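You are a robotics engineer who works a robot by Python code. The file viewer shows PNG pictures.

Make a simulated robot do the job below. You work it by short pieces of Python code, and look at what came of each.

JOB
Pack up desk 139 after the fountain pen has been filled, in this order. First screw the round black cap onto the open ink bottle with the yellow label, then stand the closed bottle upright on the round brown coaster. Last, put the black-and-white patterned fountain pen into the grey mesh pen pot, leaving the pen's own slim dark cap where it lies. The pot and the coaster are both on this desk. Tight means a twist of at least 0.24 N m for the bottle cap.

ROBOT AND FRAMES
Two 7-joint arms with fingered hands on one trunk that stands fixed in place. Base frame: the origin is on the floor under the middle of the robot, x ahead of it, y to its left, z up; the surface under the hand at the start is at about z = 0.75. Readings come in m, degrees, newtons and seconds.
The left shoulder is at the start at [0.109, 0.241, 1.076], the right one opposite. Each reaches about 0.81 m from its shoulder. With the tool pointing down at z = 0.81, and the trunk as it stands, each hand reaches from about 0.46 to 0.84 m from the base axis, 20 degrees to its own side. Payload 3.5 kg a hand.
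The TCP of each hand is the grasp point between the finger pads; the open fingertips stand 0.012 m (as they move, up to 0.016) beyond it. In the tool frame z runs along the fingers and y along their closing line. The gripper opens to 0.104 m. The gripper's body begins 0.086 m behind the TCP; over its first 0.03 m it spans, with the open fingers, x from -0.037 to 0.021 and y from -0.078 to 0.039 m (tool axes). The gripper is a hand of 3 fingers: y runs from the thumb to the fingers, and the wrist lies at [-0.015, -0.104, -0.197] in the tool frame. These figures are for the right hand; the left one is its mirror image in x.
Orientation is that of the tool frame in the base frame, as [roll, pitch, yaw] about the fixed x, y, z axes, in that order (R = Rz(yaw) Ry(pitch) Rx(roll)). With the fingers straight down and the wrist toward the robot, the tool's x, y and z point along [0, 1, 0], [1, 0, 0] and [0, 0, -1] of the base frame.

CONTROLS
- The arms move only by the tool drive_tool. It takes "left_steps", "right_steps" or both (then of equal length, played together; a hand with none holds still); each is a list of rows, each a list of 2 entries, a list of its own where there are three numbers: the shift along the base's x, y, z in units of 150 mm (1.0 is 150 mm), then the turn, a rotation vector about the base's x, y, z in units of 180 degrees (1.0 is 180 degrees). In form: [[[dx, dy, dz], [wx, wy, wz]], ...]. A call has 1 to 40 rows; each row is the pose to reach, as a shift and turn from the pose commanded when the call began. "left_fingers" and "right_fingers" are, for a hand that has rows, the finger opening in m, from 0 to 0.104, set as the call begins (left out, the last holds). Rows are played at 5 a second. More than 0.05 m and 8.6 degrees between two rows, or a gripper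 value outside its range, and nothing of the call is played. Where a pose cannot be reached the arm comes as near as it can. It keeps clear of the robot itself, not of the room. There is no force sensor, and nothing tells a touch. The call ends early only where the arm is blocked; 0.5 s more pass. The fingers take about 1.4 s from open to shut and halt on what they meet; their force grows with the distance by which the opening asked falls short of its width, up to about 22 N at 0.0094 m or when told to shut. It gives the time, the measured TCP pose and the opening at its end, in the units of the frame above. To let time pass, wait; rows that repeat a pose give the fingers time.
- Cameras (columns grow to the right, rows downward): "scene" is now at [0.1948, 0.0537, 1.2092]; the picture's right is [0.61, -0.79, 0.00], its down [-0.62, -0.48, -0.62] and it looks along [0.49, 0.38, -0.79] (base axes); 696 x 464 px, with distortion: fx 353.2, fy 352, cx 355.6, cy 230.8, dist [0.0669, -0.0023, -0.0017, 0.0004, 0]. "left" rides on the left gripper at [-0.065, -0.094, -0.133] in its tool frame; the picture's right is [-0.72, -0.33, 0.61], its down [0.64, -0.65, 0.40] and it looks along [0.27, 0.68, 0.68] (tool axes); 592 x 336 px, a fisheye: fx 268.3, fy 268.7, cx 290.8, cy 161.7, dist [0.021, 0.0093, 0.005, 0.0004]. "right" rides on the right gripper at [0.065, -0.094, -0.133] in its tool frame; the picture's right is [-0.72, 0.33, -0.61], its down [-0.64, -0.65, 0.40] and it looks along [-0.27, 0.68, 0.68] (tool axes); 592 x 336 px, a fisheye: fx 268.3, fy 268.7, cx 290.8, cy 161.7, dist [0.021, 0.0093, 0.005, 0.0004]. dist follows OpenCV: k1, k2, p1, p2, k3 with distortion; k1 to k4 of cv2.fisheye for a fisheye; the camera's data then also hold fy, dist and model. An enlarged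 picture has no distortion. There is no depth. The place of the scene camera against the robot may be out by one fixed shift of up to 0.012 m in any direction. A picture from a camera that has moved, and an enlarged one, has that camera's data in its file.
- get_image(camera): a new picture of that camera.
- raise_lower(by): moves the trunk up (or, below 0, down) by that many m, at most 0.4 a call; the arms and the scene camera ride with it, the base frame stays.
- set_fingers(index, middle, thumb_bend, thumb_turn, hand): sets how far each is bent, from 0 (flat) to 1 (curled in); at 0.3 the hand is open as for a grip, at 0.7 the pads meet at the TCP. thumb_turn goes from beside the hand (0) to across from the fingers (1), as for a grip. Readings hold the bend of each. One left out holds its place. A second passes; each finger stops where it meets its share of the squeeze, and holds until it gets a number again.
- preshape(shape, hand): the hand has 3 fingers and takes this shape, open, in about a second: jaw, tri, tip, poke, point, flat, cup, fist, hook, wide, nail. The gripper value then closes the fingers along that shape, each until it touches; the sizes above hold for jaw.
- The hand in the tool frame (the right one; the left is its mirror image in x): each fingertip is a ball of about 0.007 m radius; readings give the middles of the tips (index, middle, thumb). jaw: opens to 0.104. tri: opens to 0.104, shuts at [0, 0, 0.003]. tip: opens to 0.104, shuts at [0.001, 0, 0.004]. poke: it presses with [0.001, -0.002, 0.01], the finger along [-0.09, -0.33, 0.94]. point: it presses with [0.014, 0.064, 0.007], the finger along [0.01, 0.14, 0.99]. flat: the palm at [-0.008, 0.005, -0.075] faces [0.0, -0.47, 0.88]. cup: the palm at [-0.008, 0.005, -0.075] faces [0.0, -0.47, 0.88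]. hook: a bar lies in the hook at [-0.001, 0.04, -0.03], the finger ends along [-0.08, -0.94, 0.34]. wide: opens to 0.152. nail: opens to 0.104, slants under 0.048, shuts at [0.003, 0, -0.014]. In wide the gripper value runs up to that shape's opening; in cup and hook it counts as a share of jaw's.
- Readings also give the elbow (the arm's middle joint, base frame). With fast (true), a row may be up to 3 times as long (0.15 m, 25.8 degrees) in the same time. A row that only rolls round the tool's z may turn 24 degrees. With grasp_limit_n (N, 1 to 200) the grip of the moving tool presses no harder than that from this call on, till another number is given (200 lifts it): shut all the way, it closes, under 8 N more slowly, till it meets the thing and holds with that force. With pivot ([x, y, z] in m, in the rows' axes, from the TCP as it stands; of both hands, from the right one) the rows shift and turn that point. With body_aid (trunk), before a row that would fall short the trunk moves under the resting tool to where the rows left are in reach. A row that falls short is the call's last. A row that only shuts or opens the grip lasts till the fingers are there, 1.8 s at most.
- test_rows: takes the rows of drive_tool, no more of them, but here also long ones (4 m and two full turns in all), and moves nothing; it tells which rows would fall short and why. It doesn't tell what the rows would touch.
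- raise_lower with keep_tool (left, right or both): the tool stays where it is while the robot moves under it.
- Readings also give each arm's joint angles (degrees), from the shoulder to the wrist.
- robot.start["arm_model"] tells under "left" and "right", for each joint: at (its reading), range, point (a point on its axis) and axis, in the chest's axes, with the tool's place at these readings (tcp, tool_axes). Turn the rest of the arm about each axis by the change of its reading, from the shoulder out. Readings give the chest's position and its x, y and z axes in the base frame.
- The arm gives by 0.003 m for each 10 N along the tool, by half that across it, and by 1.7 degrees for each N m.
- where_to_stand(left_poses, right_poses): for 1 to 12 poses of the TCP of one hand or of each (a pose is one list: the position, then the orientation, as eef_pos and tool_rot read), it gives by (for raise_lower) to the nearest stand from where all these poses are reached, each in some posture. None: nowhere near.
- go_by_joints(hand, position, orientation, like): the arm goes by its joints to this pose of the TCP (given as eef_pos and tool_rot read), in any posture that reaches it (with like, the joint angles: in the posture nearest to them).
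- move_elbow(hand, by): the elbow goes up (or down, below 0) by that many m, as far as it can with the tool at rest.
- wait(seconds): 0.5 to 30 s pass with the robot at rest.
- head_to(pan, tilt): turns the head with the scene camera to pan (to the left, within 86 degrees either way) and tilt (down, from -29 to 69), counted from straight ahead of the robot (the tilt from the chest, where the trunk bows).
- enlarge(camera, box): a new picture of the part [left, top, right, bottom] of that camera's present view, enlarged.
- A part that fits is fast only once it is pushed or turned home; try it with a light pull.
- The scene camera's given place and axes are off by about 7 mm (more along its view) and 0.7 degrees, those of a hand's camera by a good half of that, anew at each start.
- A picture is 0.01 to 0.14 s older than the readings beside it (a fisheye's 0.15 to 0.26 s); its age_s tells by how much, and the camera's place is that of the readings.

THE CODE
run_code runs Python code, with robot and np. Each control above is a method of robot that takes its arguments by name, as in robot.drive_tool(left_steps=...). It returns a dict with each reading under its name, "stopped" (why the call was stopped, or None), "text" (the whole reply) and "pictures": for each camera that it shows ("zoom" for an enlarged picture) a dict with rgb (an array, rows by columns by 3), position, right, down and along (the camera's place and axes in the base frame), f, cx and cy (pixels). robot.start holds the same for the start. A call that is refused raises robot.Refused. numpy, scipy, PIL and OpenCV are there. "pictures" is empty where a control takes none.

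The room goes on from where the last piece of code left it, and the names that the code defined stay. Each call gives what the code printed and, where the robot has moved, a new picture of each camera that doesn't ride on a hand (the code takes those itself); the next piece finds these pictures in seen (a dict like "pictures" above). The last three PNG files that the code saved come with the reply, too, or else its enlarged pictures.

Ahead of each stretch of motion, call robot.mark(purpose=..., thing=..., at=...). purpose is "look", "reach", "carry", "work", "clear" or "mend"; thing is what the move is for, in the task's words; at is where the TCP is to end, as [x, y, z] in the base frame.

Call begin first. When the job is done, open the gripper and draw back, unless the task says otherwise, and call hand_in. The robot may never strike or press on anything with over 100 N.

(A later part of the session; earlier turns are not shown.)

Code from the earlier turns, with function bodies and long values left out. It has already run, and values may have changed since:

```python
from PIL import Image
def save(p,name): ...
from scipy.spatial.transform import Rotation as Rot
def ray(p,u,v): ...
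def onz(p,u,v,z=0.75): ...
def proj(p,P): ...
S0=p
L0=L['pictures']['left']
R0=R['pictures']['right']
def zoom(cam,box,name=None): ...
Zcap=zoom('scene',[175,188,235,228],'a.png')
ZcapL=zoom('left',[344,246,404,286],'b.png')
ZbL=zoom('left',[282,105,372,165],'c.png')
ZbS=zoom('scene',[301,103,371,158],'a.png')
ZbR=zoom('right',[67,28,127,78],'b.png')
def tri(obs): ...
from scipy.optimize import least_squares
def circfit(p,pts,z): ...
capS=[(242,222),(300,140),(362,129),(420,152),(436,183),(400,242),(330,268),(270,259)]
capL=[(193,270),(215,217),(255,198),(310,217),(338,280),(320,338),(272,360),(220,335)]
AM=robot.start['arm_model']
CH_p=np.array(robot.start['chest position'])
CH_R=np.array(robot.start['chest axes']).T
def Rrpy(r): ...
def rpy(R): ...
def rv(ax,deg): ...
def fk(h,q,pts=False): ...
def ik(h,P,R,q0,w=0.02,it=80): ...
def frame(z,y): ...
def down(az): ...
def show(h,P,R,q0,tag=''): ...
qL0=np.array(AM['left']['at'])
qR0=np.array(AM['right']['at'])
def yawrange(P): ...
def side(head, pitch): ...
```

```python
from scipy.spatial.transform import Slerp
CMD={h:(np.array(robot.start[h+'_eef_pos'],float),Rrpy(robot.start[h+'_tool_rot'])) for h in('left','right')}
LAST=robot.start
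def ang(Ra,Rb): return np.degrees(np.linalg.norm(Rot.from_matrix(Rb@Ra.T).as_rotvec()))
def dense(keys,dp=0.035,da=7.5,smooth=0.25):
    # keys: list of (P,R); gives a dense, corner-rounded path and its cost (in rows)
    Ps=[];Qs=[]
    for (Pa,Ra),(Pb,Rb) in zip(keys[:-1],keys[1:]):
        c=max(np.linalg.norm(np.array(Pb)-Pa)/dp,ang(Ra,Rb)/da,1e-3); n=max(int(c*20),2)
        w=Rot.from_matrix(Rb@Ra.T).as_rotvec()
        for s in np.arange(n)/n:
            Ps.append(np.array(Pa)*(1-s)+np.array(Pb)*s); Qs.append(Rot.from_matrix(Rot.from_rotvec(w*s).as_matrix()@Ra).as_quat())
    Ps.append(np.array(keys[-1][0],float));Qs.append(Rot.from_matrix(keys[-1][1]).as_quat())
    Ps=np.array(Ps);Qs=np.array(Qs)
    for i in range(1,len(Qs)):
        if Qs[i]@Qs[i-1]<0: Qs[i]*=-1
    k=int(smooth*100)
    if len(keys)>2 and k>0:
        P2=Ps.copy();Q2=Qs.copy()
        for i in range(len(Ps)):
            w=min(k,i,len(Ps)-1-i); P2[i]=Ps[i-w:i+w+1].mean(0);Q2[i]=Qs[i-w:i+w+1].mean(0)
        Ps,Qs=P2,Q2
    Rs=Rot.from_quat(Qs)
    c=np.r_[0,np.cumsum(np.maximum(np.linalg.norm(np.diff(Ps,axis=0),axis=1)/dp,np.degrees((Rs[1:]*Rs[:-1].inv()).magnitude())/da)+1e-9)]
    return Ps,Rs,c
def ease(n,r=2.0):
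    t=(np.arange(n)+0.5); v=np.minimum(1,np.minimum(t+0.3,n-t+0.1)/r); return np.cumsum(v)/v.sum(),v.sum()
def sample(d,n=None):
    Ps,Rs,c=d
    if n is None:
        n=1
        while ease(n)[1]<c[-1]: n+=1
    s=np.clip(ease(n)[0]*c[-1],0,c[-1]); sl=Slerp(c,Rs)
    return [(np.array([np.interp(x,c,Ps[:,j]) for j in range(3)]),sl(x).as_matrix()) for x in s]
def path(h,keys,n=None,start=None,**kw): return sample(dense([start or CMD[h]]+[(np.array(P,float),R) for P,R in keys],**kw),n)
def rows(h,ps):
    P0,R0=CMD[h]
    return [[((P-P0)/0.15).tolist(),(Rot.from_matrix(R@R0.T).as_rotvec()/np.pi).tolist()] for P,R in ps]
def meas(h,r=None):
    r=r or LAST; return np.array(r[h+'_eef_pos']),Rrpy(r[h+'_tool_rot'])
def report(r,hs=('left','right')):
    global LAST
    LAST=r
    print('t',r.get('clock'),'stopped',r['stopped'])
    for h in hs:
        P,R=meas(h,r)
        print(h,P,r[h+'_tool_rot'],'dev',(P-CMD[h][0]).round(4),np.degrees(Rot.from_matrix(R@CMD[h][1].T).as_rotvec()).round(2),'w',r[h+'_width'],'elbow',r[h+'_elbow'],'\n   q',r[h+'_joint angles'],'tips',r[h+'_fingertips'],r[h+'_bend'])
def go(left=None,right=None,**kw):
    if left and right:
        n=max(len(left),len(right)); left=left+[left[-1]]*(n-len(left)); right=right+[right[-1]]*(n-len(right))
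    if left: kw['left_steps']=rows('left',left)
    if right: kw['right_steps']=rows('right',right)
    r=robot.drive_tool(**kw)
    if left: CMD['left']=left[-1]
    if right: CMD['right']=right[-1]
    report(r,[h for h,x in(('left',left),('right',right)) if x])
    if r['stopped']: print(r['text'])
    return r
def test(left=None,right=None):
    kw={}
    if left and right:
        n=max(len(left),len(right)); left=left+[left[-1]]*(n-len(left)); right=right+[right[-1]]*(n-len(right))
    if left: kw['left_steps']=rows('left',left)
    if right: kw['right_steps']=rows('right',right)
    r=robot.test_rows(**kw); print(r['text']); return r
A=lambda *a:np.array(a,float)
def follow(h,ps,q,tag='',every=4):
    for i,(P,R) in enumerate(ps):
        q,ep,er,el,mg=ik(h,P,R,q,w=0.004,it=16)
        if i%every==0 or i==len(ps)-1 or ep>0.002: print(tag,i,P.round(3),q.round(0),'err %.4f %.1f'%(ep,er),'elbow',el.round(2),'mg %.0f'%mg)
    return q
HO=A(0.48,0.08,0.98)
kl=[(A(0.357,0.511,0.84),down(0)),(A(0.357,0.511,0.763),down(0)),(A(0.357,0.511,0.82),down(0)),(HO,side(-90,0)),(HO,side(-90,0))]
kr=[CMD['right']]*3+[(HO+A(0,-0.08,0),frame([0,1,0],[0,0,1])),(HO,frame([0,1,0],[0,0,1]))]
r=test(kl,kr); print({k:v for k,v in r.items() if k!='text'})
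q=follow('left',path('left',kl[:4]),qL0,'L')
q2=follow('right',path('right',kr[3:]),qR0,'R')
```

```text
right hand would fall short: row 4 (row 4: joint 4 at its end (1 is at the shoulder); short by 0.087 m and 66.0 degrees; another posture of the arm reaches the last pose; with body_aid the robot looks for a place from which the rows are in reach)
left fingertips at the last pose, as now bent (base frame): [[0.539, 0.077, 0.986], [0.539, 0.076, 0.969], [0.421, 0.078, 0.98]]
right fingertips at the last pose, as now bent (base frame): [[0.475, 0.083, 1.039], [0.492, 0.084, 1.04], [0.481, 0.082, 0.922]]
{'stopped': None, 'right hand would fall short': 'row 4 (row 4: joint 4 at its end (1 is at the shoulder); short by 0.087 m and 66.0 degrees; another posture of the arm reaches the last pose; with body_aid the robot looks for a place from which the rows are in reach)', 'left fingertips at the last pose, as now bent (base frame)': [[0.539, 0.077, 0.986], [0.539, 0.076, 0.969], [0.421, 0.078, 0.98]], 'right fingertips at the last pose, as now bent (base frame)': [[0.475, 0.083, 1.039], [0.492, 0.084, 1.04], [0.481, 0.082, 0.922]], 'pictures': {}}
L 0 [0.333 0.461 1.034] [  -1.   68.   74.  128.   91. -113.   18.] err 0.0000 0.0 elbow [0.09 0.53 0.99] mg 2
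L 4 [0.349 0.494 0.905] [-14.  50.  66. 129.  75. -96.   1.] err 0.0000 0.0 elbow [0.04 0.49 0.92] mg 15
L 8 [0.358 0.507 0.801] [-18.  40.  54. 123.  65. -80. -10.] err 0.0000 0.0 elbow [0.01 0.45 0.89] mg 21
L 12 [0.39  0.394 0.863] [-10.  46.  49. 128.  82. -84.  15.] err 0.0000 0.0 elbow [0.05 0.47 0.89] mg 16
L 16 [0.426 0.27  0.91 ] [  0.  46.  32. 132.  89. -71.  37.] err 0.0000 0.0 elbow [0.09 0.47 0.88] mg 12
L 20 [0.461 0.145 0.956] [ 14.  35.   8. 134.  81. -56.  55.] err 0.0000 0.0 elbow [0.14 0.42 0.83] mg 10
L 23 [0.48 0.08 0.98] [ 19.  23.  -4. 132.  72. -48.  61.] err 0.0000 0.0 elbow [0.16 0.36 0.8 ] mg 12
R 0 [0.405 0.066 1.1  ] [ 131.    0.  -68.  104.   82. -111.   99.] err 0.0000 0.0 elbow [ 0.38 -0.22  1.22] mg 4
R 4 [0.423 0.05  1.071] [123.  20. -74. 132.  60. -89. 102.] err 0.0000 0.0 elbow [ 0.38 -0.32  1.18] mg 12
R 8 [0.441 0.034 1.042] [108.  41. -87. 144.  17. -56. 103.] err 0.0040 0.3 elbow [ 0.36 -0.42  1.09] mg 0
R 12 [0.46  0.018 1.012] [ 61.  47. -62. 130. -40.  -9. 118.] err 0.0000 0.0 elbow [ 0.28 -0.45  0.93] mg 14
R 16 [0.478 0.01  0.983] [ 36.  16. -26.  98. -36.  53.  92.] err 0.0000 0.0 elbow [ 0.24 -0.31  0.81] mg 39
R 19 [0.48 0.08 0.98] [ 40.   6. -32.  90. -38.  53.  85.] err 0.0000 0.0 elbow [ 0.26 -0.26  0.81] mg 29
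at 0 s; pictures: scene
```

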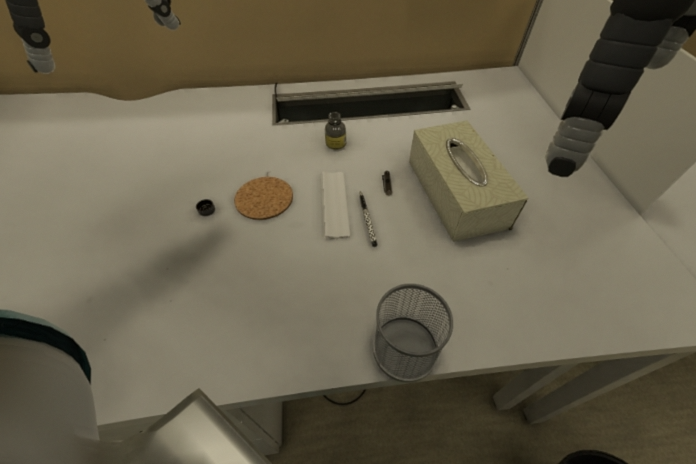

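```python
def hoframes(head,pitch,roll,sg):
    h=np.radians(head);p=np.radians(pitch)
    a=A(np.cos(h)*np.cos(p),np.sin(h)*np.cos(p),-np.sin(p)); y0=A(np.sin(h),-np.cos(h),0)  # level, ahead
    up=np.cross(y0,a); up*=np.sign(up[2])
    yr=np.cos(np.radians(roll))*y0+np.sin(np.radians(roll))*up
    yl=np.cos(np.radians(roll+90*sg))*y0+np.sin(np.radians(roll+90*sg))*up
    return frame(-a,yl),frame(a,yr)
def fol(h,ps,q):
    mg=99;emax=0;tr=0
    for P,R in ps:
        q1,ep,er,el,m=ik(h,P,R,q,w=0.006,it=12); tr+=np.abs(q1-q).max(); q=q1; emax=max(emax,ep+er/300)
    return q,emax,m,el,tr
qcap=ik('left',A(0.357,0.511,0.82),down(0),qL0)[0]
import itertools,time
t0=time.time()
for P in (A(0.50,0.10,0.98),):
  for head,pitch in ((90,0),(90,20),(75,10)):
    for roll,sg in ((45,-1),(20,-1),(0,-1),(60,-1),(0,1),(-45,1),(-70,1),(-90,1)):
        RL,RR=hoframes(head,pitch,roll,sg)
        a=fol('left',path('left',[(P,RL)],n=8,start=(A(0.357,0.511,0.82),down(0))),qcap)
        b=fol('right',path('right',[(P-0.07*RR[:,2],RR)],n=8),qR0)
        print(head,pitch,roll,sg,'L',a[0].round(0),'e%.3f m%.0f'%(a[1],a[2]),a[3].round(2),'| R',b[0].round(0),'e%.3f m%.0f'%(b[1],b[2]),b[3].round(2))
print(time.time()-t0)
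```

```text
90 0 45 -1 L [ 45.  52. -24. 127.  84. -54. 115.] e0.000 m17 [0.23 0.47 0.92] | R [ 39.  27. -42. 110. -18.  14. 112.] e0.000 m34 [ 0.25 -0.36  0.83]
90 0 20 -1 L [-38. 122.  43. 119. 154. -25.  91.] e0.000 m10 [0.26 0.48 1.17] | R [ 46.  35. -51. 120.  -3.  -9. 123.] e0.000 m24 [ 0.26 -0.4   0.86]
90 0 0 -1 L [-40. 127.  46. 110. 161. -42. 102.] e0.000 m3 [0.28 0.47 1.17] | R [ 53.  38. -55. 126.  14. -25. 129.] e0.000 m18 [ 0.28 -0.41  0.89]
90 0 60 -1 L [ 36.  48. -17. 129.  77. -49. 102.] e0.000 m15 [0.21 0.46 0.89] | R [ 38.  22. -38. 103. -22.  29. 103.] e0.000 m41 [ 0.25 -0.34  0.82]
90 0 0 1 L [ 36.   5.   6.  88. 129. -83. -70.] e0.000 m28 [0.25 0.27 0.81] | R [ 53.  38. -55. 126.  14. -25. 129.] e0.000 m18 [ 0.28 -0.41  0.89]
90 0 -45 1 L [ 22.  10.   4. 111. 112. -55. -20.] e0.000 m33 [0.18 0.29 0.79] | R [ 68.  38. -55. 126.  56. -51. 144.] e0.000 m18 [ 0.32 -0.41  0.94]
90 0 -70 1 L [ 20.  20.  -1. 121.  94. -44.  21.] e0.000 m23 [0.17 0.34 0.8 ] | R [ 75.  36. -55. 118.  80. -59. 151.] e0.000 m21 [ 0.34 -0.4   0.96]
90 0 -90 1 L [ 22.  31.  -6. 127.  79. -43.  59.] e0.000 m17 [0.17 0.39 0.82] | R [ 80.  34. -57. 109.  97. -64. 156.] e0.000 m16 [ 0.35 -0.39  0.98]
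90 20 45 -1 L [ 31.  47. -19. 123.  98. -39.  98.] e0.000 m21 [0.2  0.45 0.88] | R [ 69.  43. -65. 119.  21.  -6.  87.] e0.000 m25 [ 0.31 -0.43  0.95]
90 20 20 -1 L [-66. 113.  67. 118. 164. -25.  76.] e0.019 m0 [0.25 0.51 1.09] | R [ 71.  42. -63. 127.  25. -30. 107.] e0.000 m17 [ 0.32 -0.42  0.95]
90 20 0 -1 L [-66. 117.  69. 110. 164. -41.  93.] e0.019 m0 [0.27 0.5  1.09] | R [ 76.  40. -63. 130.  35. -47. 120.] e0.000 m14 [ 0.33 -0.42  0.97]
90 20 60 -1 L [ 23.  37. -11. 124.  91. -39.  85.] e0.000 m20 [0.17 0.42 0.84] | R [ 73.  43. -71. 113.  22.   9.  76.] e0.000 m31 [ 0.32 -0.43  0.96]
90 20 0 1 L [ 35.  -8.  13.  80. 136. -89. -77.] e0.000 m15 [0.24 0.2  0.8 ] | R [ 76.  40. -63. 130.  35. -47. 120.] e0.000 m14 [ 0.33 -0.42  0.97]
90 20 -45 1 L [ 20.  -7.   9. 103. 122. -61. -29.] e0.000 m16 [0.17 0.21 0.78] | R [ 90.  33. -62. 122.  66. -72. 147.] e0.000 m22 [ 0.37 -0.38  1.02]
90 20 -70 1 L [ 15.   3.   4. 114. 109. -47.   6.] e0.000 m26 [0.14 0.25 0.78] | R [ 96.  29. -63. 112.  84. -78. 158.] e0.000 m14 [ 0.38 -0.37  1.05]
90 20 -90 1 L [ 15.  15.  -1. 120.  97. -40.  40.] e0.000 m24 [0.14 0.32 0.78] | R [ 99.  27. -65. 103.  99. -81. 166.] e0.000 m6 [ 0.39 -0.36  1.06]
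75 10 45 -1 L [ 46.  47. -25. 111. 110. -59.  86.] e0.000 m33 [0.25 0.45 0.91] | R [ 57.  40. -68. 129. -47. -28. 141.] e0.000 m15 [ 0.29 -0.42  0.9 ]
75 10 20 -1 L [-62. 122.  65. 103. 164. -47.  71.] e0.000 m0 [0.29 0.48 1.11] | R [ 66.  40. -75. 136. -21. -49. 144.] e0.000 m8 [ 0.31 -0.41  0.93]
75 10 0 -1 L [-62. 128.  66.  94. 164. -62.  88.] e0.000 m0 [0.31 0.46 1.11] | R [ 71.  37. -73. 139.  -2. -62. 151.] e0.000 m5 [ 0.33 -0.4   0.94]
75 10 60 -1 L [ 40.  46. -22. 113. 110. -50.  71.] e0.000 m31 [0.23 0.45 0.89] | R [ 45.  35. -52. 123. -67.  -9. 143.] e0.000 m21 [ 0.26 -0.4   0.86]
75 10 0 1 L [ 44.   0.   5.  70. 138. -96. -69.] e0.000 m19 [0.28 0.24 0.83] | R [ 71.  37. -73. 139.  -2. -62. 151.] e0.000 m5 [ 0.33 -0.4   0.94]
75 10 -45 1 L [ 29.   7.   2.  95. 126. -68. -23.] e0.000 m30 [0.21 0.28 0.79] | R [ 79.  31. -62. 136.  41. -78. 171.] e0.000 m1 [ 0.36 -0.38  0.97]
75 10 -70 1 L [ 26.  18.  -3. 106. 117. -55.   8.] e0.000 m38 [0.2  0.33 0.8 ] | R [ 67.  17. -40. 129.  56. -96. 172.] e0.000 m0 [ 0.36 -0.32  0.91]
75 10 -90 1 L [ 28.  29.  -9. 111. 111. -49.  35.] e0.000 m33 [0.2  0.38 0.83] | R [  58.   -1.  -22.  121.   56. -115.  172.] e0.004 m0 [ 0.34 -0.23  0.88]
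9.470091342926025
at 0 s; pictures: none, as the robot has not moved
```

```python
capP=A(0.357,0.511,0.763)
for HO,hp in ((A(0.52,0.10,0.98),(90,20,25,-1)),(A(0.52,0.10,0.98),(90,25,30,-1)),(A(0.52,0.08,0.98),(85,25,30,-1)),(A(0.50,0.06,0.98),(90,30,20,-1))):
    RL,RR=hoframes(*hp)
    kl=[(capP+A(0,0,.08),down(30)),(capP,down(30)),(capP+A(0,0,.05),down(30)),(HO,RL),(HO,RL),(HO-0.07*RL[:,2],RL),(A(0.55,0.44,0.85),side(-40,30)),(A(0.626,0.452,0.772),side(-40,30))]
    kr=[CMD['right']]*3+[(HO-0.07*RR[:,2],RR),(HO,RR),(HO,RR),(A(0.48,0.04,0.97),down(140)),(A(0.48,0.04,0.95),down(-10))]
    print(HO,hp); r=test(kl,kr)
    q=qL0
    for P,R in path('left',kl[:1],n=5)+path('left',kl[3:4],n=12,start=kl[2]): q,ep,er,el,mg=ik('left',P,R,q,w=0.0,it=12)
    print('  L',q.round(0),el.round(2))
    q=qR0
    for P,R in path('right',kr[3:5],n=12): q,ep,er,el,mg=ik('right',P,R,q,w=0.0,it=12)
    print('  R',q.round(0),el.round(2), 'pixel',proj(S0,HO))
```

```text
[0.52 0.1  0.98] (90, 20, 25, -1)
right hand would fall short: row 8 (row 8: joint 1, 3, 7 at its end (1 is at the shoulder); short by 0.006 m and 53.0 degrees; another posture of the arm reaches the last pose; with body_aid the robot looks for a place from which the rows are in reach)
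left fingertips at the last pose, as now bent (base frame): [[0.668, 0.493, 0.775], [0.663, 0.499, 0.76], [0.59, 0.406, 0.771]]
right fingertips at the last pose, as now bent (base frame): [[0.539, 0.036, 0.948], [0.537, 0.019, 0.947], [0.423, 0.051, 0.949]]
  L [ 37.  12.   6. 113.  83. -90. 113.] [0.25 0.31 0.82]
  R [ 65.  27. -61. 115.  21. -28.  95.] [ 0.34 -0.35  0.91] pixel [[519.2387 147.6609]]
[0.52 0.1  0.98] (90, 25, 30, -1)
right hand would fall short: row 8 (row 8: joint 1, 3, 7 at its end (1 is at the shoulder); short by 0.006 m and 53.0 degrees; another posture of the arm reaches the last pose; with body_aid the robot looks for a place from which the rows are in reach)
left fingertips at the last pose, as now bent (base frame): [[0.668, 0.493, 0.775], [0.663, 0.499, 0.76], [0.59, 0.406, 0.771]]
right fingertips at the last pose, as now bent (base frame): [[0.539, 0.036, 0.948], [0.537, 0.019, 0.947], [0.423, 0.051, 0.949]]
  L [ 33.   9.   8. 113.  84. -86. 107.] [0.23 0.29 0.8 ]
  R [ 69.  27. -63. 115.  27. -29.  86.] [ 0.34 -0.36  0.92] pixel [[519.2387 147.6609]]
[0.52 0.08 0.98] (85, 25, 30, -1)
right hand would fall short: row 8 (row 8: joint 1, 3, 7 at its end (1 is at the shoulder); short by 0.006 m and 53.0 degrees; another posture of the arm reaches the last pose; with body_aid the robot looks for a place from which the rows are in reach)
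left fingertips at the last pose, as now bent (base frame): [[0.668, 0.493, 0.775], [0.663, 0.499, 0.76], [0.59, 0.406, 0.771]]
right fingertips at the last pose, as now bent (base frame): [[0.539, 0.036, 0.948], [0.537, 0.019, 0.947], [0.423, 0.051, 0.949]]
  L [ 36.   9.   4. 109.  86. -86. 105.] [0.25 0.29 0.81]
  R [ 67.  30. -63. 120.  17. -33.  96.] [ 0.34 -0.37  0.92] pixel [[539.5946 155.4954]]
[0.5  0.06 0.98] (90, 30, 20, -1)
every row is in reach
left fingertips at the last pose, as now bent (base frame): [[0.668, 0.493, 0.775], [0.663, 0.499, 0.76], [0.59, 0.406, 0.771]]
right fingertips at the last pose, as now bent (base frame): [[0.539, 0.036, 0.948], [0.537, 0.019, 0.947], [0.423, 0.051, 0.949]]
  L [ 31.   5.   4. 115.  84. -86. 116.] [0.22 0.27 0.8 ]
  R [ 70.  34. -61. 125.  32. -43.  93.] [ 0.34 -0.39  0.94] pixel [[553.3384 175.3712]]
at 0 s; pictures: scene
```

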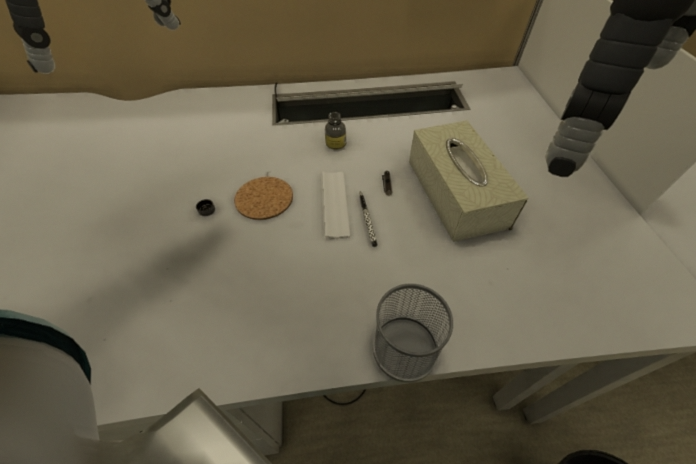

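```python
robot.mark(purpose='reach',thing='round black cap',at=[0.357,0.511,0.763])
r=robot.preshape(shape='tip',hand='left'); report(r,['left'])
ps=path('left',[(A(0.357,0.511,0.83),down(30))])
print(len(ps))
r=go(left=ps,left_fingers=0.05)
q=qL0
for P,R in ps: q,ep,er,el,mg=ik('left',P,R,q,w=0.0,it=12)
print('model',q.round(1),el.round(3))
L1=robot.get_image(camera='left')['pictures']['left']; save(L1,'l1.png')
c=proj(L1,capP)[0]; print(c)
ZL1=zoom('left',[int(c[0]-90),int(c[1]-90),int(c[0]+90),int(c[1]+90)],'b.png')
```

```text
t 0.9 stopped None
left [0.3317 0.4575 1.0474] [179.9, 0.0, 89.9] dev [0. 0. 0.] [0. 0. 0.] w 0.1033 elbow [0.1054, 0.5341, 1.0035] 
   q [1.3, 70.8, 73.2, 127.1, 93.0, -114.4, 20.4] tips [[-0.0007, 0.0578, 0.0026], [0.0091, -0.0032, -0.0424], [0.0002, -0.0588, 0.001]] [0.31, 0.9, 0.3, 0.97]
9
t 3.1 stopped None
left [0.3577 0.5104 0.8286] [-179.7, 0.0, 120.1] dev [ 0.0007 -0.0006 -0.0014] [-0.15  0.26  0.1 ] w 0.0507 elbow [0.0067, 0.4732, 0.9145] 
   q [-23.0, 45.9, 52.6, 133.8, 46.8, -85.8, 32.3] tips [[0.0006, 0.0311, 0.0049], [0.009, -0.0041, -0.0465], [0.0, -0.0331, 0.0029]] [0.51, 0.93, 0.5, 1.0]
model [-12.8  39.6  51.6 133.9  43.9 -93.   24.3] [0.026 0.449 0.874]
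[341.5576 234.0473]
at 3 s; pictures: scene, l1.png, b.png
```

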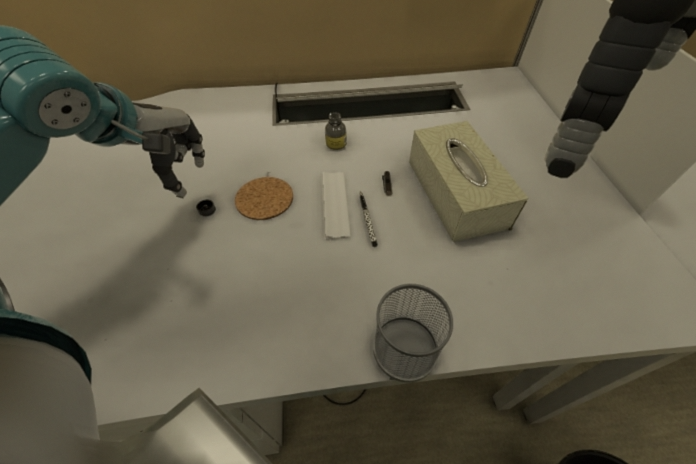

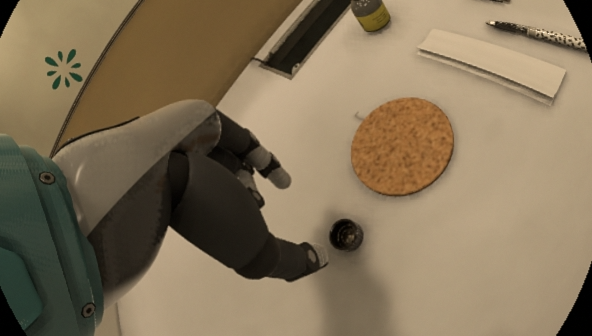

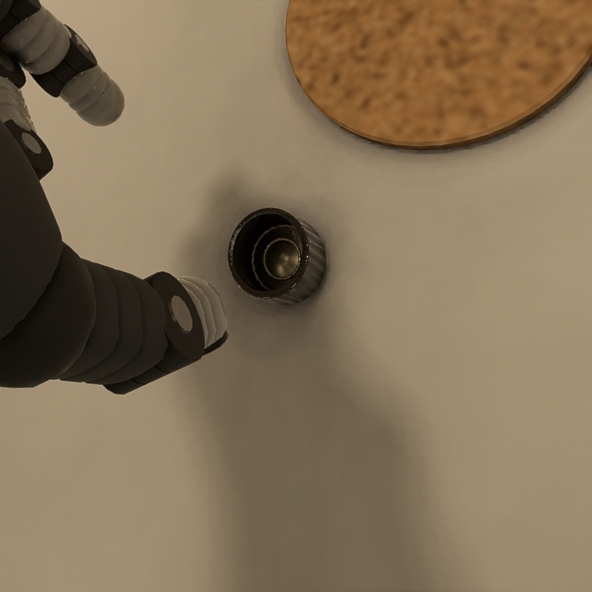

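```python
from PIL import ImageDraw
def tipsW(h,r=None):
    r=r or LAST; P,R=meas(h,r); return P+np.array(r[h+'_fingertips'])@R.T
def circ3(c,n,rad,N=48):
    n=np.array(n,float);n/=np.linalg.norm(n);a=np.cross(n,[0.3,0.5,0.81]);a/=np.linalg.norm(a);b=np.cross(n,a)
    t=np.linspace(0,2*np.pi,N+1); return np.array(c)+rad*(np.outer(np.cos(t),a)+np.outer(np.sin(t),b))
def over(p,name,balls=(),rings=(),pts=(),sc=1,gain=1.0,crop=None):
    a=np.asarray(p['rgb']).astype(float)
    if gain!=1: a=255*(a/255)**(1/gain)
    im=Image.fromarray(a.clip(0,255).astype('uint8')); im=im.resize((im.width*sc,im.height*sc),Image.LANCZOS); d=ImageDraw.Draw(im)
    def line(X,col): d.line([tuple((u+0.5)*sc-0.5) for u in proj(p,X)],fill=col,width=1)
    for b in balls: line(circ3(b,b-np.array(p['position']),0.007),(0,255,0))
    for c,n,rad in rings: line(circ3(c,n,rad),(255,60,60))
    for X in pts:
        u,v=(proj(p,X)[0]+0.5)*sc-0.5; d.line([u-4,v,u+4,v],fill=(0,255,255)); d.line([u,v-4,u,v+4],fill=(0,255,255))
    if crop: im=im.crop([c*sc for c in crop])
    im.save(name)
def zoomat(cam,X,half,base=None):
    p=base or robot.get_image(camera=cam)['pictures'][cam]
    c=proj(p,X)[0]; H,W=p['rgb'].shape[:2]; hx=half*1.5 if cam=='scene' else half
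    box=[int(max(0,c[0]-hx)),int(max(0,c[1]-half)),int(min(W,c[0]+hx)),int(min(H,c[1]+half))]
    return zoom(cam,box)
R1=LAST; S1=seen['scene']
T=tipsW('left')
ZS1=zoomat('scene',A(0.357,0.511,0.805),42,S1)
over(ZS1,'a.png',balls=T,gain=1.4)
ZL1b=zoomat('left',A(0.357,0.511,0.795),55,L1)
over(ZL1b,'b.png',balls=T,gain=1.4,sc=2)
print(T)
```

```text
[[0.3843 0.5265 0.8235]
 [0.3498 0.5163 0.8751]
 [0.3291 0.4938 0.8259]]
at 3 s; pictures: a.png, b.png
```

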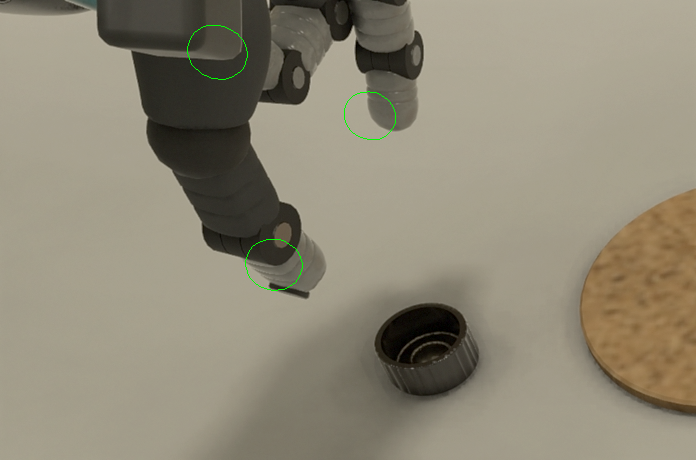

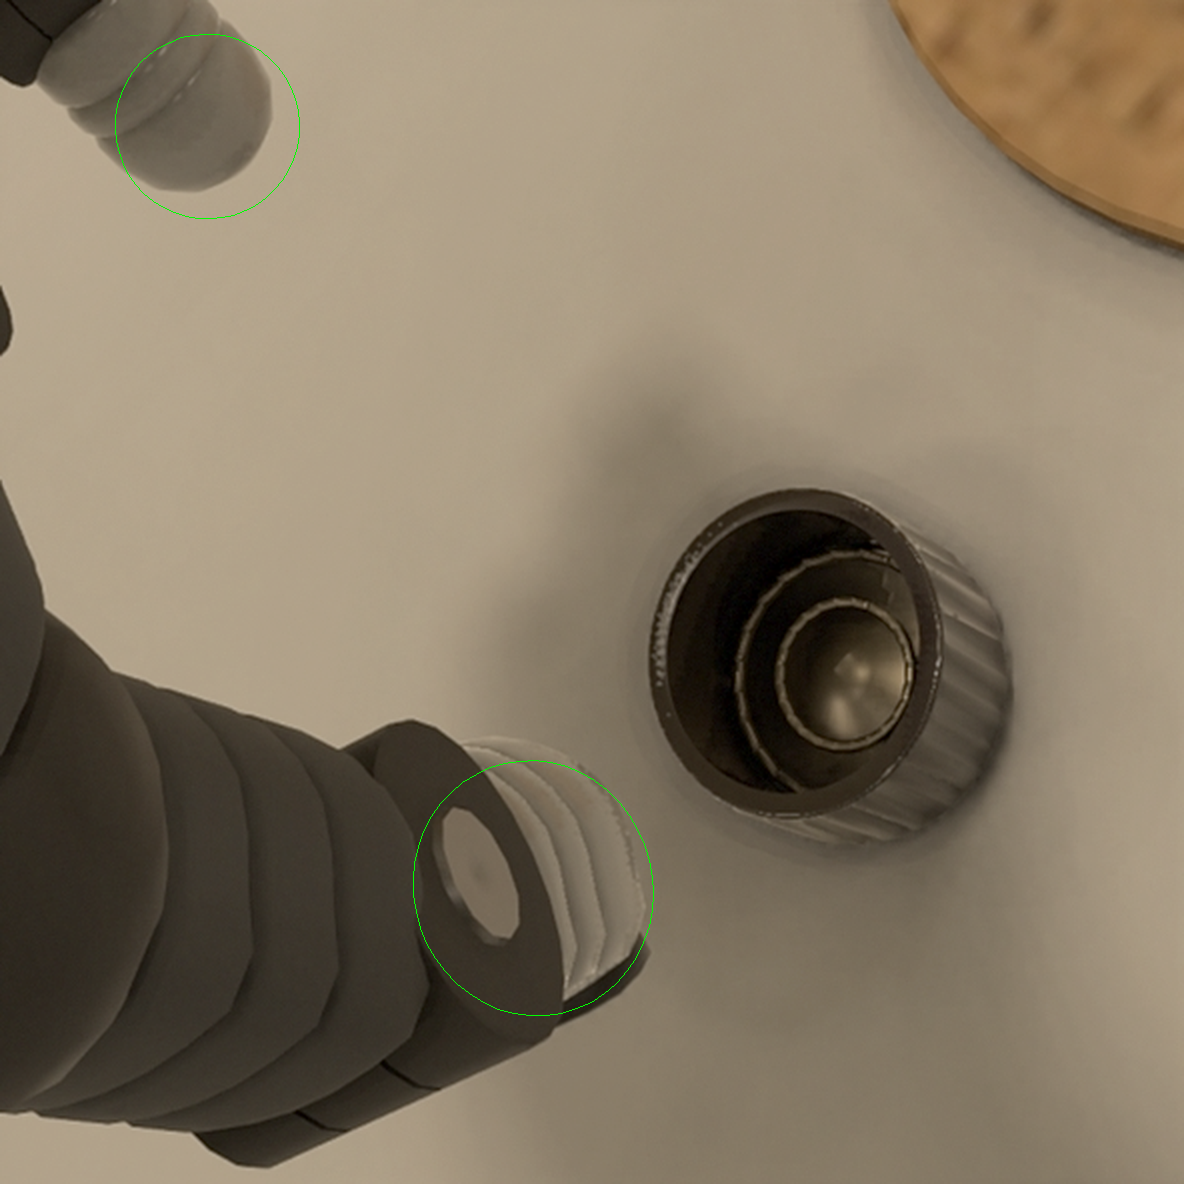

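```python
ZL1p=zoom('left',[405,0,590,125],'a.png')
ZRp=zoom('right',[10,70,150,185],'b.png')
ZSp=zoom('scene',[255,160,405,255],'c.png')
```

```text
at 3 s; pictures: a.png, b.png, c.png
```

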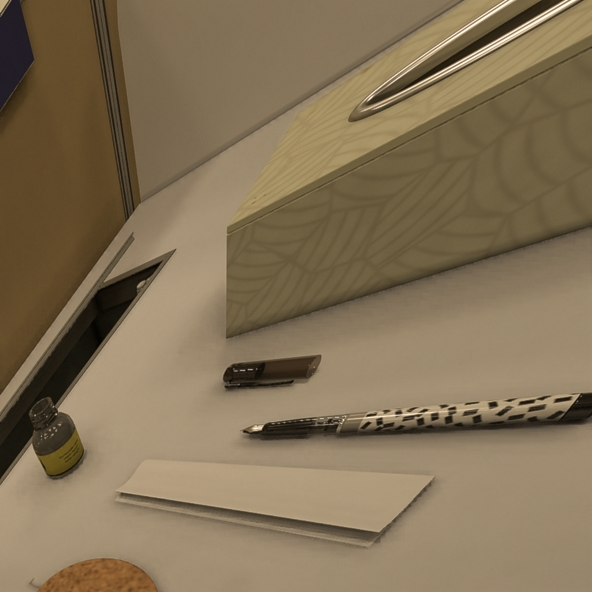

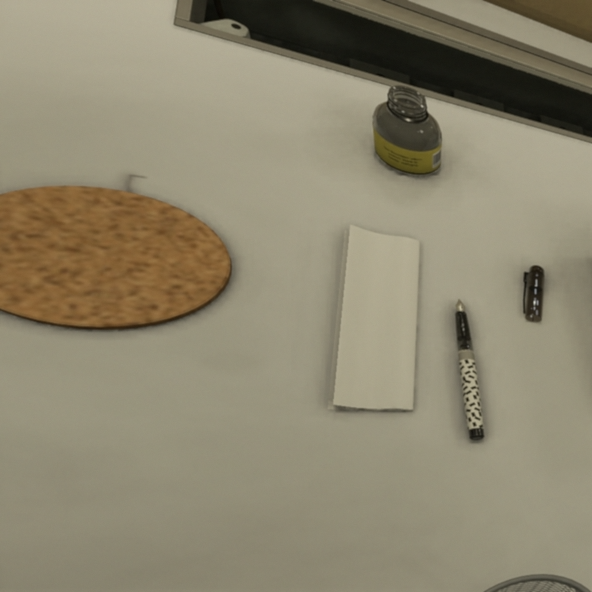

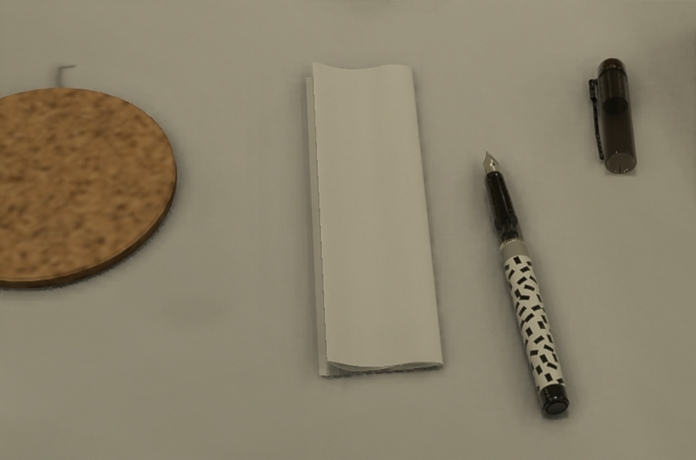

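```python
CAL={k:np.zeros(6) for k in 'SLR'}
def cor(p,k,cal=None):
    c=(cal or CAL)[k]; M=np.stack([p['right'],p['down'],p['along']],1).astype(float)
    U,_,Vt=np.linalg.svd(M); M=U@Vt
    M2=M@Rot.from_rotvec(c[3:]).as_matrix(); q=dict(p)
    q['position']=np.array(p['position'])+M@c[:3]; q['right'],q['down'],q['along']=M2.T
    return q
_und={}
def cray(p,k,uv,cal=None):
    key=(id(p),tuple(map(tuple,np.atleast_2d(uv))))
    if key not in _und:
        q=dict(p);q['position']=np.zeros(3);q['right'],q['down'],q['along']=np.eye(3)
        _und[key]=(p,np.array([ray(q,u,v)[1] for u,v in np.atleast_2d(uv)]))
    q=cor(p,k,cal); M=np.stack([q['right'],q['down'],q['along']],1)
    return q['position'],_und[key][1]@M.T
def rpoint(p,k,uv,X,cal=None):
    o,d=cray(p,k,uv,cal); d=d[0]; e=(X-o)-d*((X-o)@d); return e
def rcirc(p,k,uv,c,n,rad,cal=None):
    # distance between ray and circle, signed (m)
    o,D=cray(p,k,uv,cal); n=np.array(n,float)/np.linalg.norm(n)
    a=np.cross(n,[0.3,0.5,0.81]);a/=np.linalg.norm(a);b=np.cross(n,a)
    t=np.linspace(0,2*np.pi,90,endpoint=False)[None,:].repeat(len(D),0)
    for span in (None,0.07,0.007):
        if span: t=tb[:,None]+np.linspace(-span,span,21)[None,:]
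        X=c+rad*(np.cos(t)[...,None]*a+np.sin(t)[...,None]*b)-o
        E=X-D[:,None,:]*np.einsum('ijk,ik->ij',X,D)[...,None]
        i=np.linalg.norm(E,axis=2).argmin(1); ii=np.arange(len(D)); tb=t[ii,i]
    E=E[ii,i]; tg=-np.sin(tb)[:,None]*a+np.cos(tb)[:,None]*b; N=np.cross(D,tg); N/=np.linalg.norm(N,axis=1)[:,None]
    rr=np.cos(tb)[:,None]*a+np.sin(tb)[:,None]*b; N*=np.sign(np.einsum('ij,ij->i',N,rr))[:,None]
    return np.einsum('ij,ij->i',E,N)
h2=lambda L:[((u+0.5)/2-0.5,(v+0.5)/2-0.5) for u,v in L]
PTS={'nib':[(ZSp,'S',(487,151)),(ZRp,'R',(459,299)),(ZL1p,'L',(241,431))],
'A':[(ZSp,'S',(313,62)),(ZRp,'R',(351,224)),(ZL1p,'L',(116,490))],
'B':[(ZSp,'S',(327,361)),(ZRp,'R',(333,404)),(ZL1p,'L',(379,532))],
'C':[(ZSp,'S',(443,364)),(ZRp,'R',(413,409)),(ZL1p,'L',(434,476))],
'staple':[(ZSp,'S',(60,68)),(ZRp,'R',(131,175)),(ZL1p,'L',(30,583))],
'mouth':[(ZbS,'S',(336,103)),(ZbR,'R',(333,241)),(ZbL,'L',(230,254)),(ZL1p,'L',(42,408))]}
capL1=h2([(650,655),(680,560),(740,506),(805,488),(880,510),(925,570),(943,660),(915,752),(860,802),(785,818),(715,795),(668,738)])
capL1b=h2([(975,580),(1003,630),(1011,690),(995,755),(955,808),(900,838),(860,843)])
capSb=[(275,298),(305,319),(350,325),(400,312),(440,286),(462,250)]
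capLb=[(340,238),(358,270),(362,300),(352,335),(330,358),(300,366)]
KN=[(ZL1b,'L',h2([(186,107)])[0],T[0],0.0007),(ZL1b,'L',h2([(528,866)])[0],T[2],0.001),(ZS1,'S',(392,105),T[0],0.001),(ZS1,'S',(298,264),T[2],0.0012)]
names=list(PTS)
def prior(cal): return np.r_[cal['S'][:3]/0.008,cal['S'][3:]/np.radians(0.6),cal['L'][:3]/0.003,cal['L'][3:]/np.radians(0.35),cal['R'][:3]/0.003,cal['R'][3:]/np.radians(0.35)]
def res0(x):
    cal={k:x[6*i:6*i+6] for i,k in enumerate('SLR')}; out=[prior(cal)]
    cx,cy,zt,hc,rc=x[18:23]
    for j,n in enumerate(names):
        for p_,k,uv in PTS[n]: out.append(rpoint(p_,k,uv,x[23+3*j:26+3*j],cal)/0.0009)
    for p_,k,uv,X,s in KN: out.append(rpoint(p_,k,uv,X,cal)/s)
    for p_,k,uv in((Zcap,'S',capS),(ZcapL,'L',capL),(ZL1b,'L',capL1)): out.append(rcirc(p_,k,uv,A(cx,cy,zt+hc),[0,0,1],rc,cal)/0.0012)
    for p_,k,uv in((Zcap,'S',capSb),(ZcapL,'L',capLb),(ZL1b,'L',capL1b)): out.append(rcirc(p_,k,uv,A(cx,cy,zt+0.0007),[0,0,1],rc,cal)/0.0012)
    out.append([(x[23+3*names.index('staple')+2]-zt-0.0005)/0.0007,(zt-0.75)/0.004])
    return np.concatenate(out)
x0=np.r_[np.zeros(18),0.357,0.511,0.75,0.013,0.014,np.concatenate([tri([(p_,*uv) for p_,k,uv in PTS[n]])[0] for n in names])]
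s=least_squares(res0,x0,x_scale=0.003,diff_step=None,max_nfev=30); X0=s.x
CAL={k:s.x[6*i:6*i+6] for i,k in enumerate('SLR')}
sd=np.sqrt(np.diag(np.linalg.inv(s.jac.T@s.jac)))
for k in CAL: print(k,CAL[k][:3],np.degrees(CAL[k][3:]))
print('cap',s.x[18:23],sd[18:23],'cost',s.cost)
for j,n in enumerate(names): print(n,s.x[23+3*j:26+3*j],sd[23+3*j:26+3*j])
print(s.fun[18:].round(1))
```

```text
S [-0.0074 -0.0042  0.0059] [-0.4874 -0.128  -0.2018]
L [ 0.0005  0.0018 -0.0029] [0.2667 0.1129 0.0795]
R [ 0.0009 -0.0009  0.0027] [ 0.0097  0.1608 -0.0647]
cap [0.3561 0.5106 0.7453 0.0132 0.0139] [0.0008 0.0015 0.0022 0.001  0.0003] cost 13.862556626072394
nib [0.5511 0.3308 0.7506] [0.0022 0.0015 0.0027]
A [0.5451 0.4137 0.7546] [0.0022 0.0017 0.0027]
B [0.4348 0.3111 0.755 ] [0.0015 0.0013 0.0024]
C [0.4625 0.2822 0.7479] [0.0017 0.0014 0.0025]
staple [0.486  0.4996 0.7457] [0.0017 0.0017 0.0022]
mouth [0.6284 0.451  0.8117] [0.0027 0.0019 0.0025]
[-0.2 -0.  -0.2  0.3  0.2  0.3 -0.1 -0.2 -0.1  0.4 -0.1  0.2 -0.2  0.1
 -0.1 -0.1  0.  -0.1  0.1  0.2  0.2  0.3 -0.1  0.  -0.4 -0.1 -0.2  0.2
  0.3  0.2  0.5 -0.1  0.1 -0.6 -0.2 -0.4  0.4  0.   0.3 -0.3  0.6  0.3
 -0.1 -0.6 -0.3 -0.3 -0.2 -0.5 -0.2 -0.7 -0.7 -0.2  1.9  0.1  0.7 -1.
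  1.1 -0.5 -0.8 -1.   0.7  0.6  0.5 -0.5 -0.  -0.3  0.4  0.8  1.1  0.1
 -0.5 -0.2  0.3 -0.   0.   0.3  0.3 -0.2 -0.   0.1  0.1  0.4  0.  -0.3
 -0.1  0.3  0.3  0.3 -0.  -0.3 -0.1 -0.2 -0.4 -0.3  0.1  0.2  0.3 -0.2
  0.1  0.2  0.3  0.1 -0.1  0.8  0.6  0.4  0.2 -0.1 -0.2 -0.2 -0.4 -0.5
 -0.5 -0.4 -0.2  0.  -0.2 -1.2]
at 3 s; pictures: none, as the robot has not moved
```

```python
yv=down(30)[:,1]
capC=A(0.3561,0.5106,0.0)
r=go(left=path('left',[(capC+A(0,0,0.766)+0.0008*yv,down(30))],dp=0.022),left_fingers=0.042)
R2=LAST;T2=tipsW('left')
ZS2=zoomat('scene',A(0.356,0.511,0.765),24); ZL2=zoomat('left',A(0.356,0.511,0.76),60)
capr=[(A(0.3561,0.5106,0.7585),[0,0,1],0.0139),(A(0.3561,0.5106,0.746),[0,0,1],0.0139)]
over(cor(ZS2,'S'),'a.png',balls=T2[[0,2]],rings=capr,gain=1.4)
over(cor(ZL2,'L'),'b.png',balls=T2[[0,2]],rings=capr,gain=1.4,sc=2)
print(T2)
```

```text
t 4.6 stopped None
left [0.3576 0.5116 0.7649] [-179.7, 0.0, 120.1] dev [ 0.0008  0.0006 -0.0011] [-0.15  0.26  0.1 ] w 0.04 elbow [-0.0109, 0.4519, 0.8947] 
   q [-24.1, 40.3, 43.6, 129.8, 38.3, -75.9, 30.1] tips [[-0.0002, 0.026, 0.0041], [0.009, -0.0041, -0.0465], [-0.0005, -0.0288, 0.0025]] [0.54, 0.93, 0.54, 1.0]
[[0.3802 0.5245 0.7607]
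 [0.3497 0.5175 0.8114]
 [0.3329 0.4967 0.7626]]
at 5 s; pictures: scene, a.png, b.png
```

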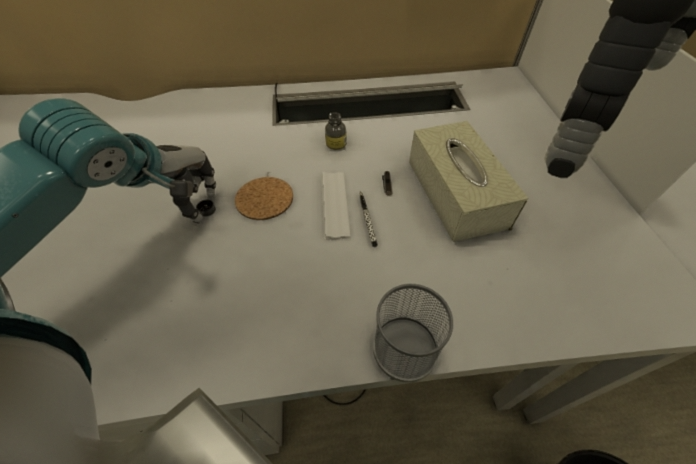

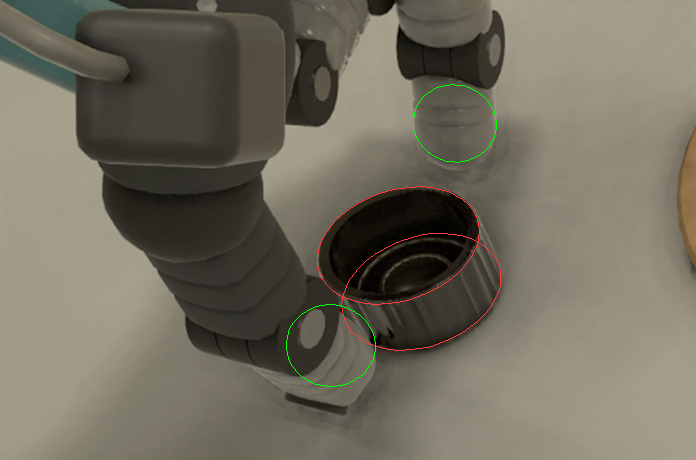

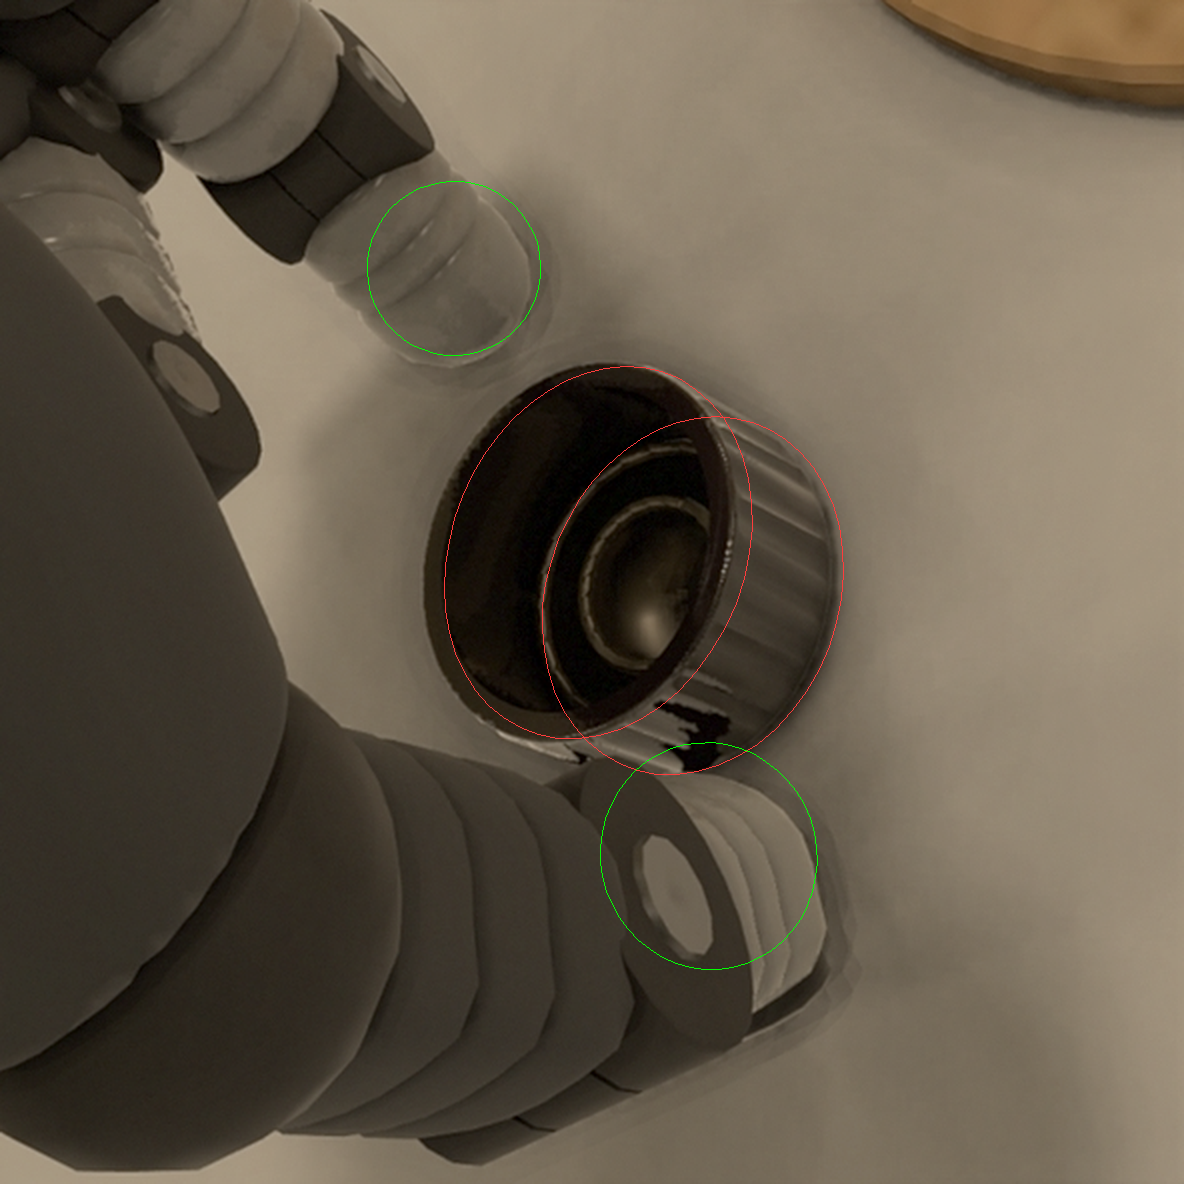

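```python
g=robot.get_image(camera='left'); print({k:v for k,v in g.items() if k not in('pictures',)})
capL2=h2([(424,585),(445,497),(500,413),(560,372),(615,362),(675,380),(715,425),(736,500),(727,580),(690,660),(630,717),(560,738),(495,725),(445,670)])
capL2b=h2([(790,450),(825,500),(838,565),(828,640),(795,700),(755,745)])
def res1(x):
    cal={k:x[6*i:6*i+6] for i,k in enumerate('SLR')}; cx,cy,zt,hc,rc=x[18:23]
    return np.r_[res0(x),rcirc(ZL2,'L',capL2,A(cx,cy,zt+hc),[0,0,1],rc,cal)/0.001,rcirc(ZL2,'L',capL2b,A(cx,cy,zt+0.0007),[0,0,1],rc,cal)/0.001]
s=least_squares(res1,X0,x_scale=0.003,max_nfev=30); X0=s.x
CAL={k:s.x[6*i:6*i+6] for i,k in enumerate('SLR')}
sd=np.sqrt(np.diag(np.linalg.inv(s.jac.T@s.jac)))
for k in CAL: print(k,CAL[k][:3],np.degrees(CAL[k][3:]))
print('cap',s.x[18:23],sd[18:23],'cost',s.cost); print(s.fun[-20:].round(1))
```

```text
{'stopped': None, 'text': 'taken', 'taken': ''}
S [-0.0071 -0.004   0.0071] [-0.4657 -0.219  -0.1048]
L [ 0.0008  0.0018 -0.0025] [0.2656 0.101  0.075 ]
R [ 0.0005 -0.0011  0.0028] [-0.014   0.1241 -0.0653]
cap [0.3557 0.51   0.7466 0.0138 0.0138] [0.0008 0.0014 0.0019 0.0008 0.0002] cost 15.493166249339945
[-0.6 -0.3 -0.2 -0.2 -0.   0.1  0.2  0.3  0.3  0.1  0.   0.  -0.3 -0.4
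  0.2  0.1  0.  -0.1  0.  -0.1]
at 5 s; pictures: none, as the robot has not moved
```

```python
Pg=A(CMD['left'][0][0],CMD['left'][0][1],0.760)-0.0007*yv
r=go(left=[(Pg,down(30))])
r=go(left=[(Pg,down(30))],left_fingers=0.0,grasp_limit_n=8)
R3=LAST;T3=tipsW('left')
ZS3=zoomat('scene',A(0.356,0.511,0.765),24); ZL3=zoomat('left',A(0.356,0.511,0.76),60)
capr=[(A(0.3557,0.510,0.7604),[0,0,1],0.0138),(A(0.3557,0.510,0.7473),[0,0,1],0.0138)]
over(cor(ZS3,'S'),'a.png',balls=T3[[0,2]],rings=capr,gain=1.4)
over(cor(ZL3,'L'),'b.png',balls=T3[[0,2]],rings=capr,gain=1.4,sc=2)
print(T3)
```

```text
t 5.2 stopped None
left [0.3569 0.5101 0.7622] [179.9, -0.1, 120.2] dev [ 0.0007 -0.0006  0.0022] [ 0.14 -0.04  0.2 ] w 0.0403 elbow [-0.0134, 0.4496, 0.894] 
   q [-24.2, 39.7, 43.1, 129.6, 37.5, -74.9, 30.0] tips [[-0.0002, 0.026, 0.0041], [0.009, -0.0041, -0.0465], [-0.0005, -0.0288, 0.0025]] [0.54, 0.93, 0.54, 1.0]
t 5.9 stopped None
left [0.3577 0.5108 0.7629] [179.8, 0.0, 120.1] dev [0.0015 0.0001 0.0029] [ 0.1  -0.17  0.1 ] w 0.0245 elbow [-0.0134, 0.4496, 0.894] 
   q [-24.1, 39.7, 43.1, 129.6, 37.5, -74.8, 30.0] tips [[0.0003, 0.0228, 0.0051], [0.009, -0.0041, -0.0465], [0.0006, -0.0214, 0.0032]] [0.57, 0.93, 0.61, 1.0]
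[[0.3773 0.5225 0.7579]
 [0.3495 0.5164 0.8094]
 [0.3389 0.5006 0.7596]]
at 6 s; pictures: scene, a.png, b.png
```

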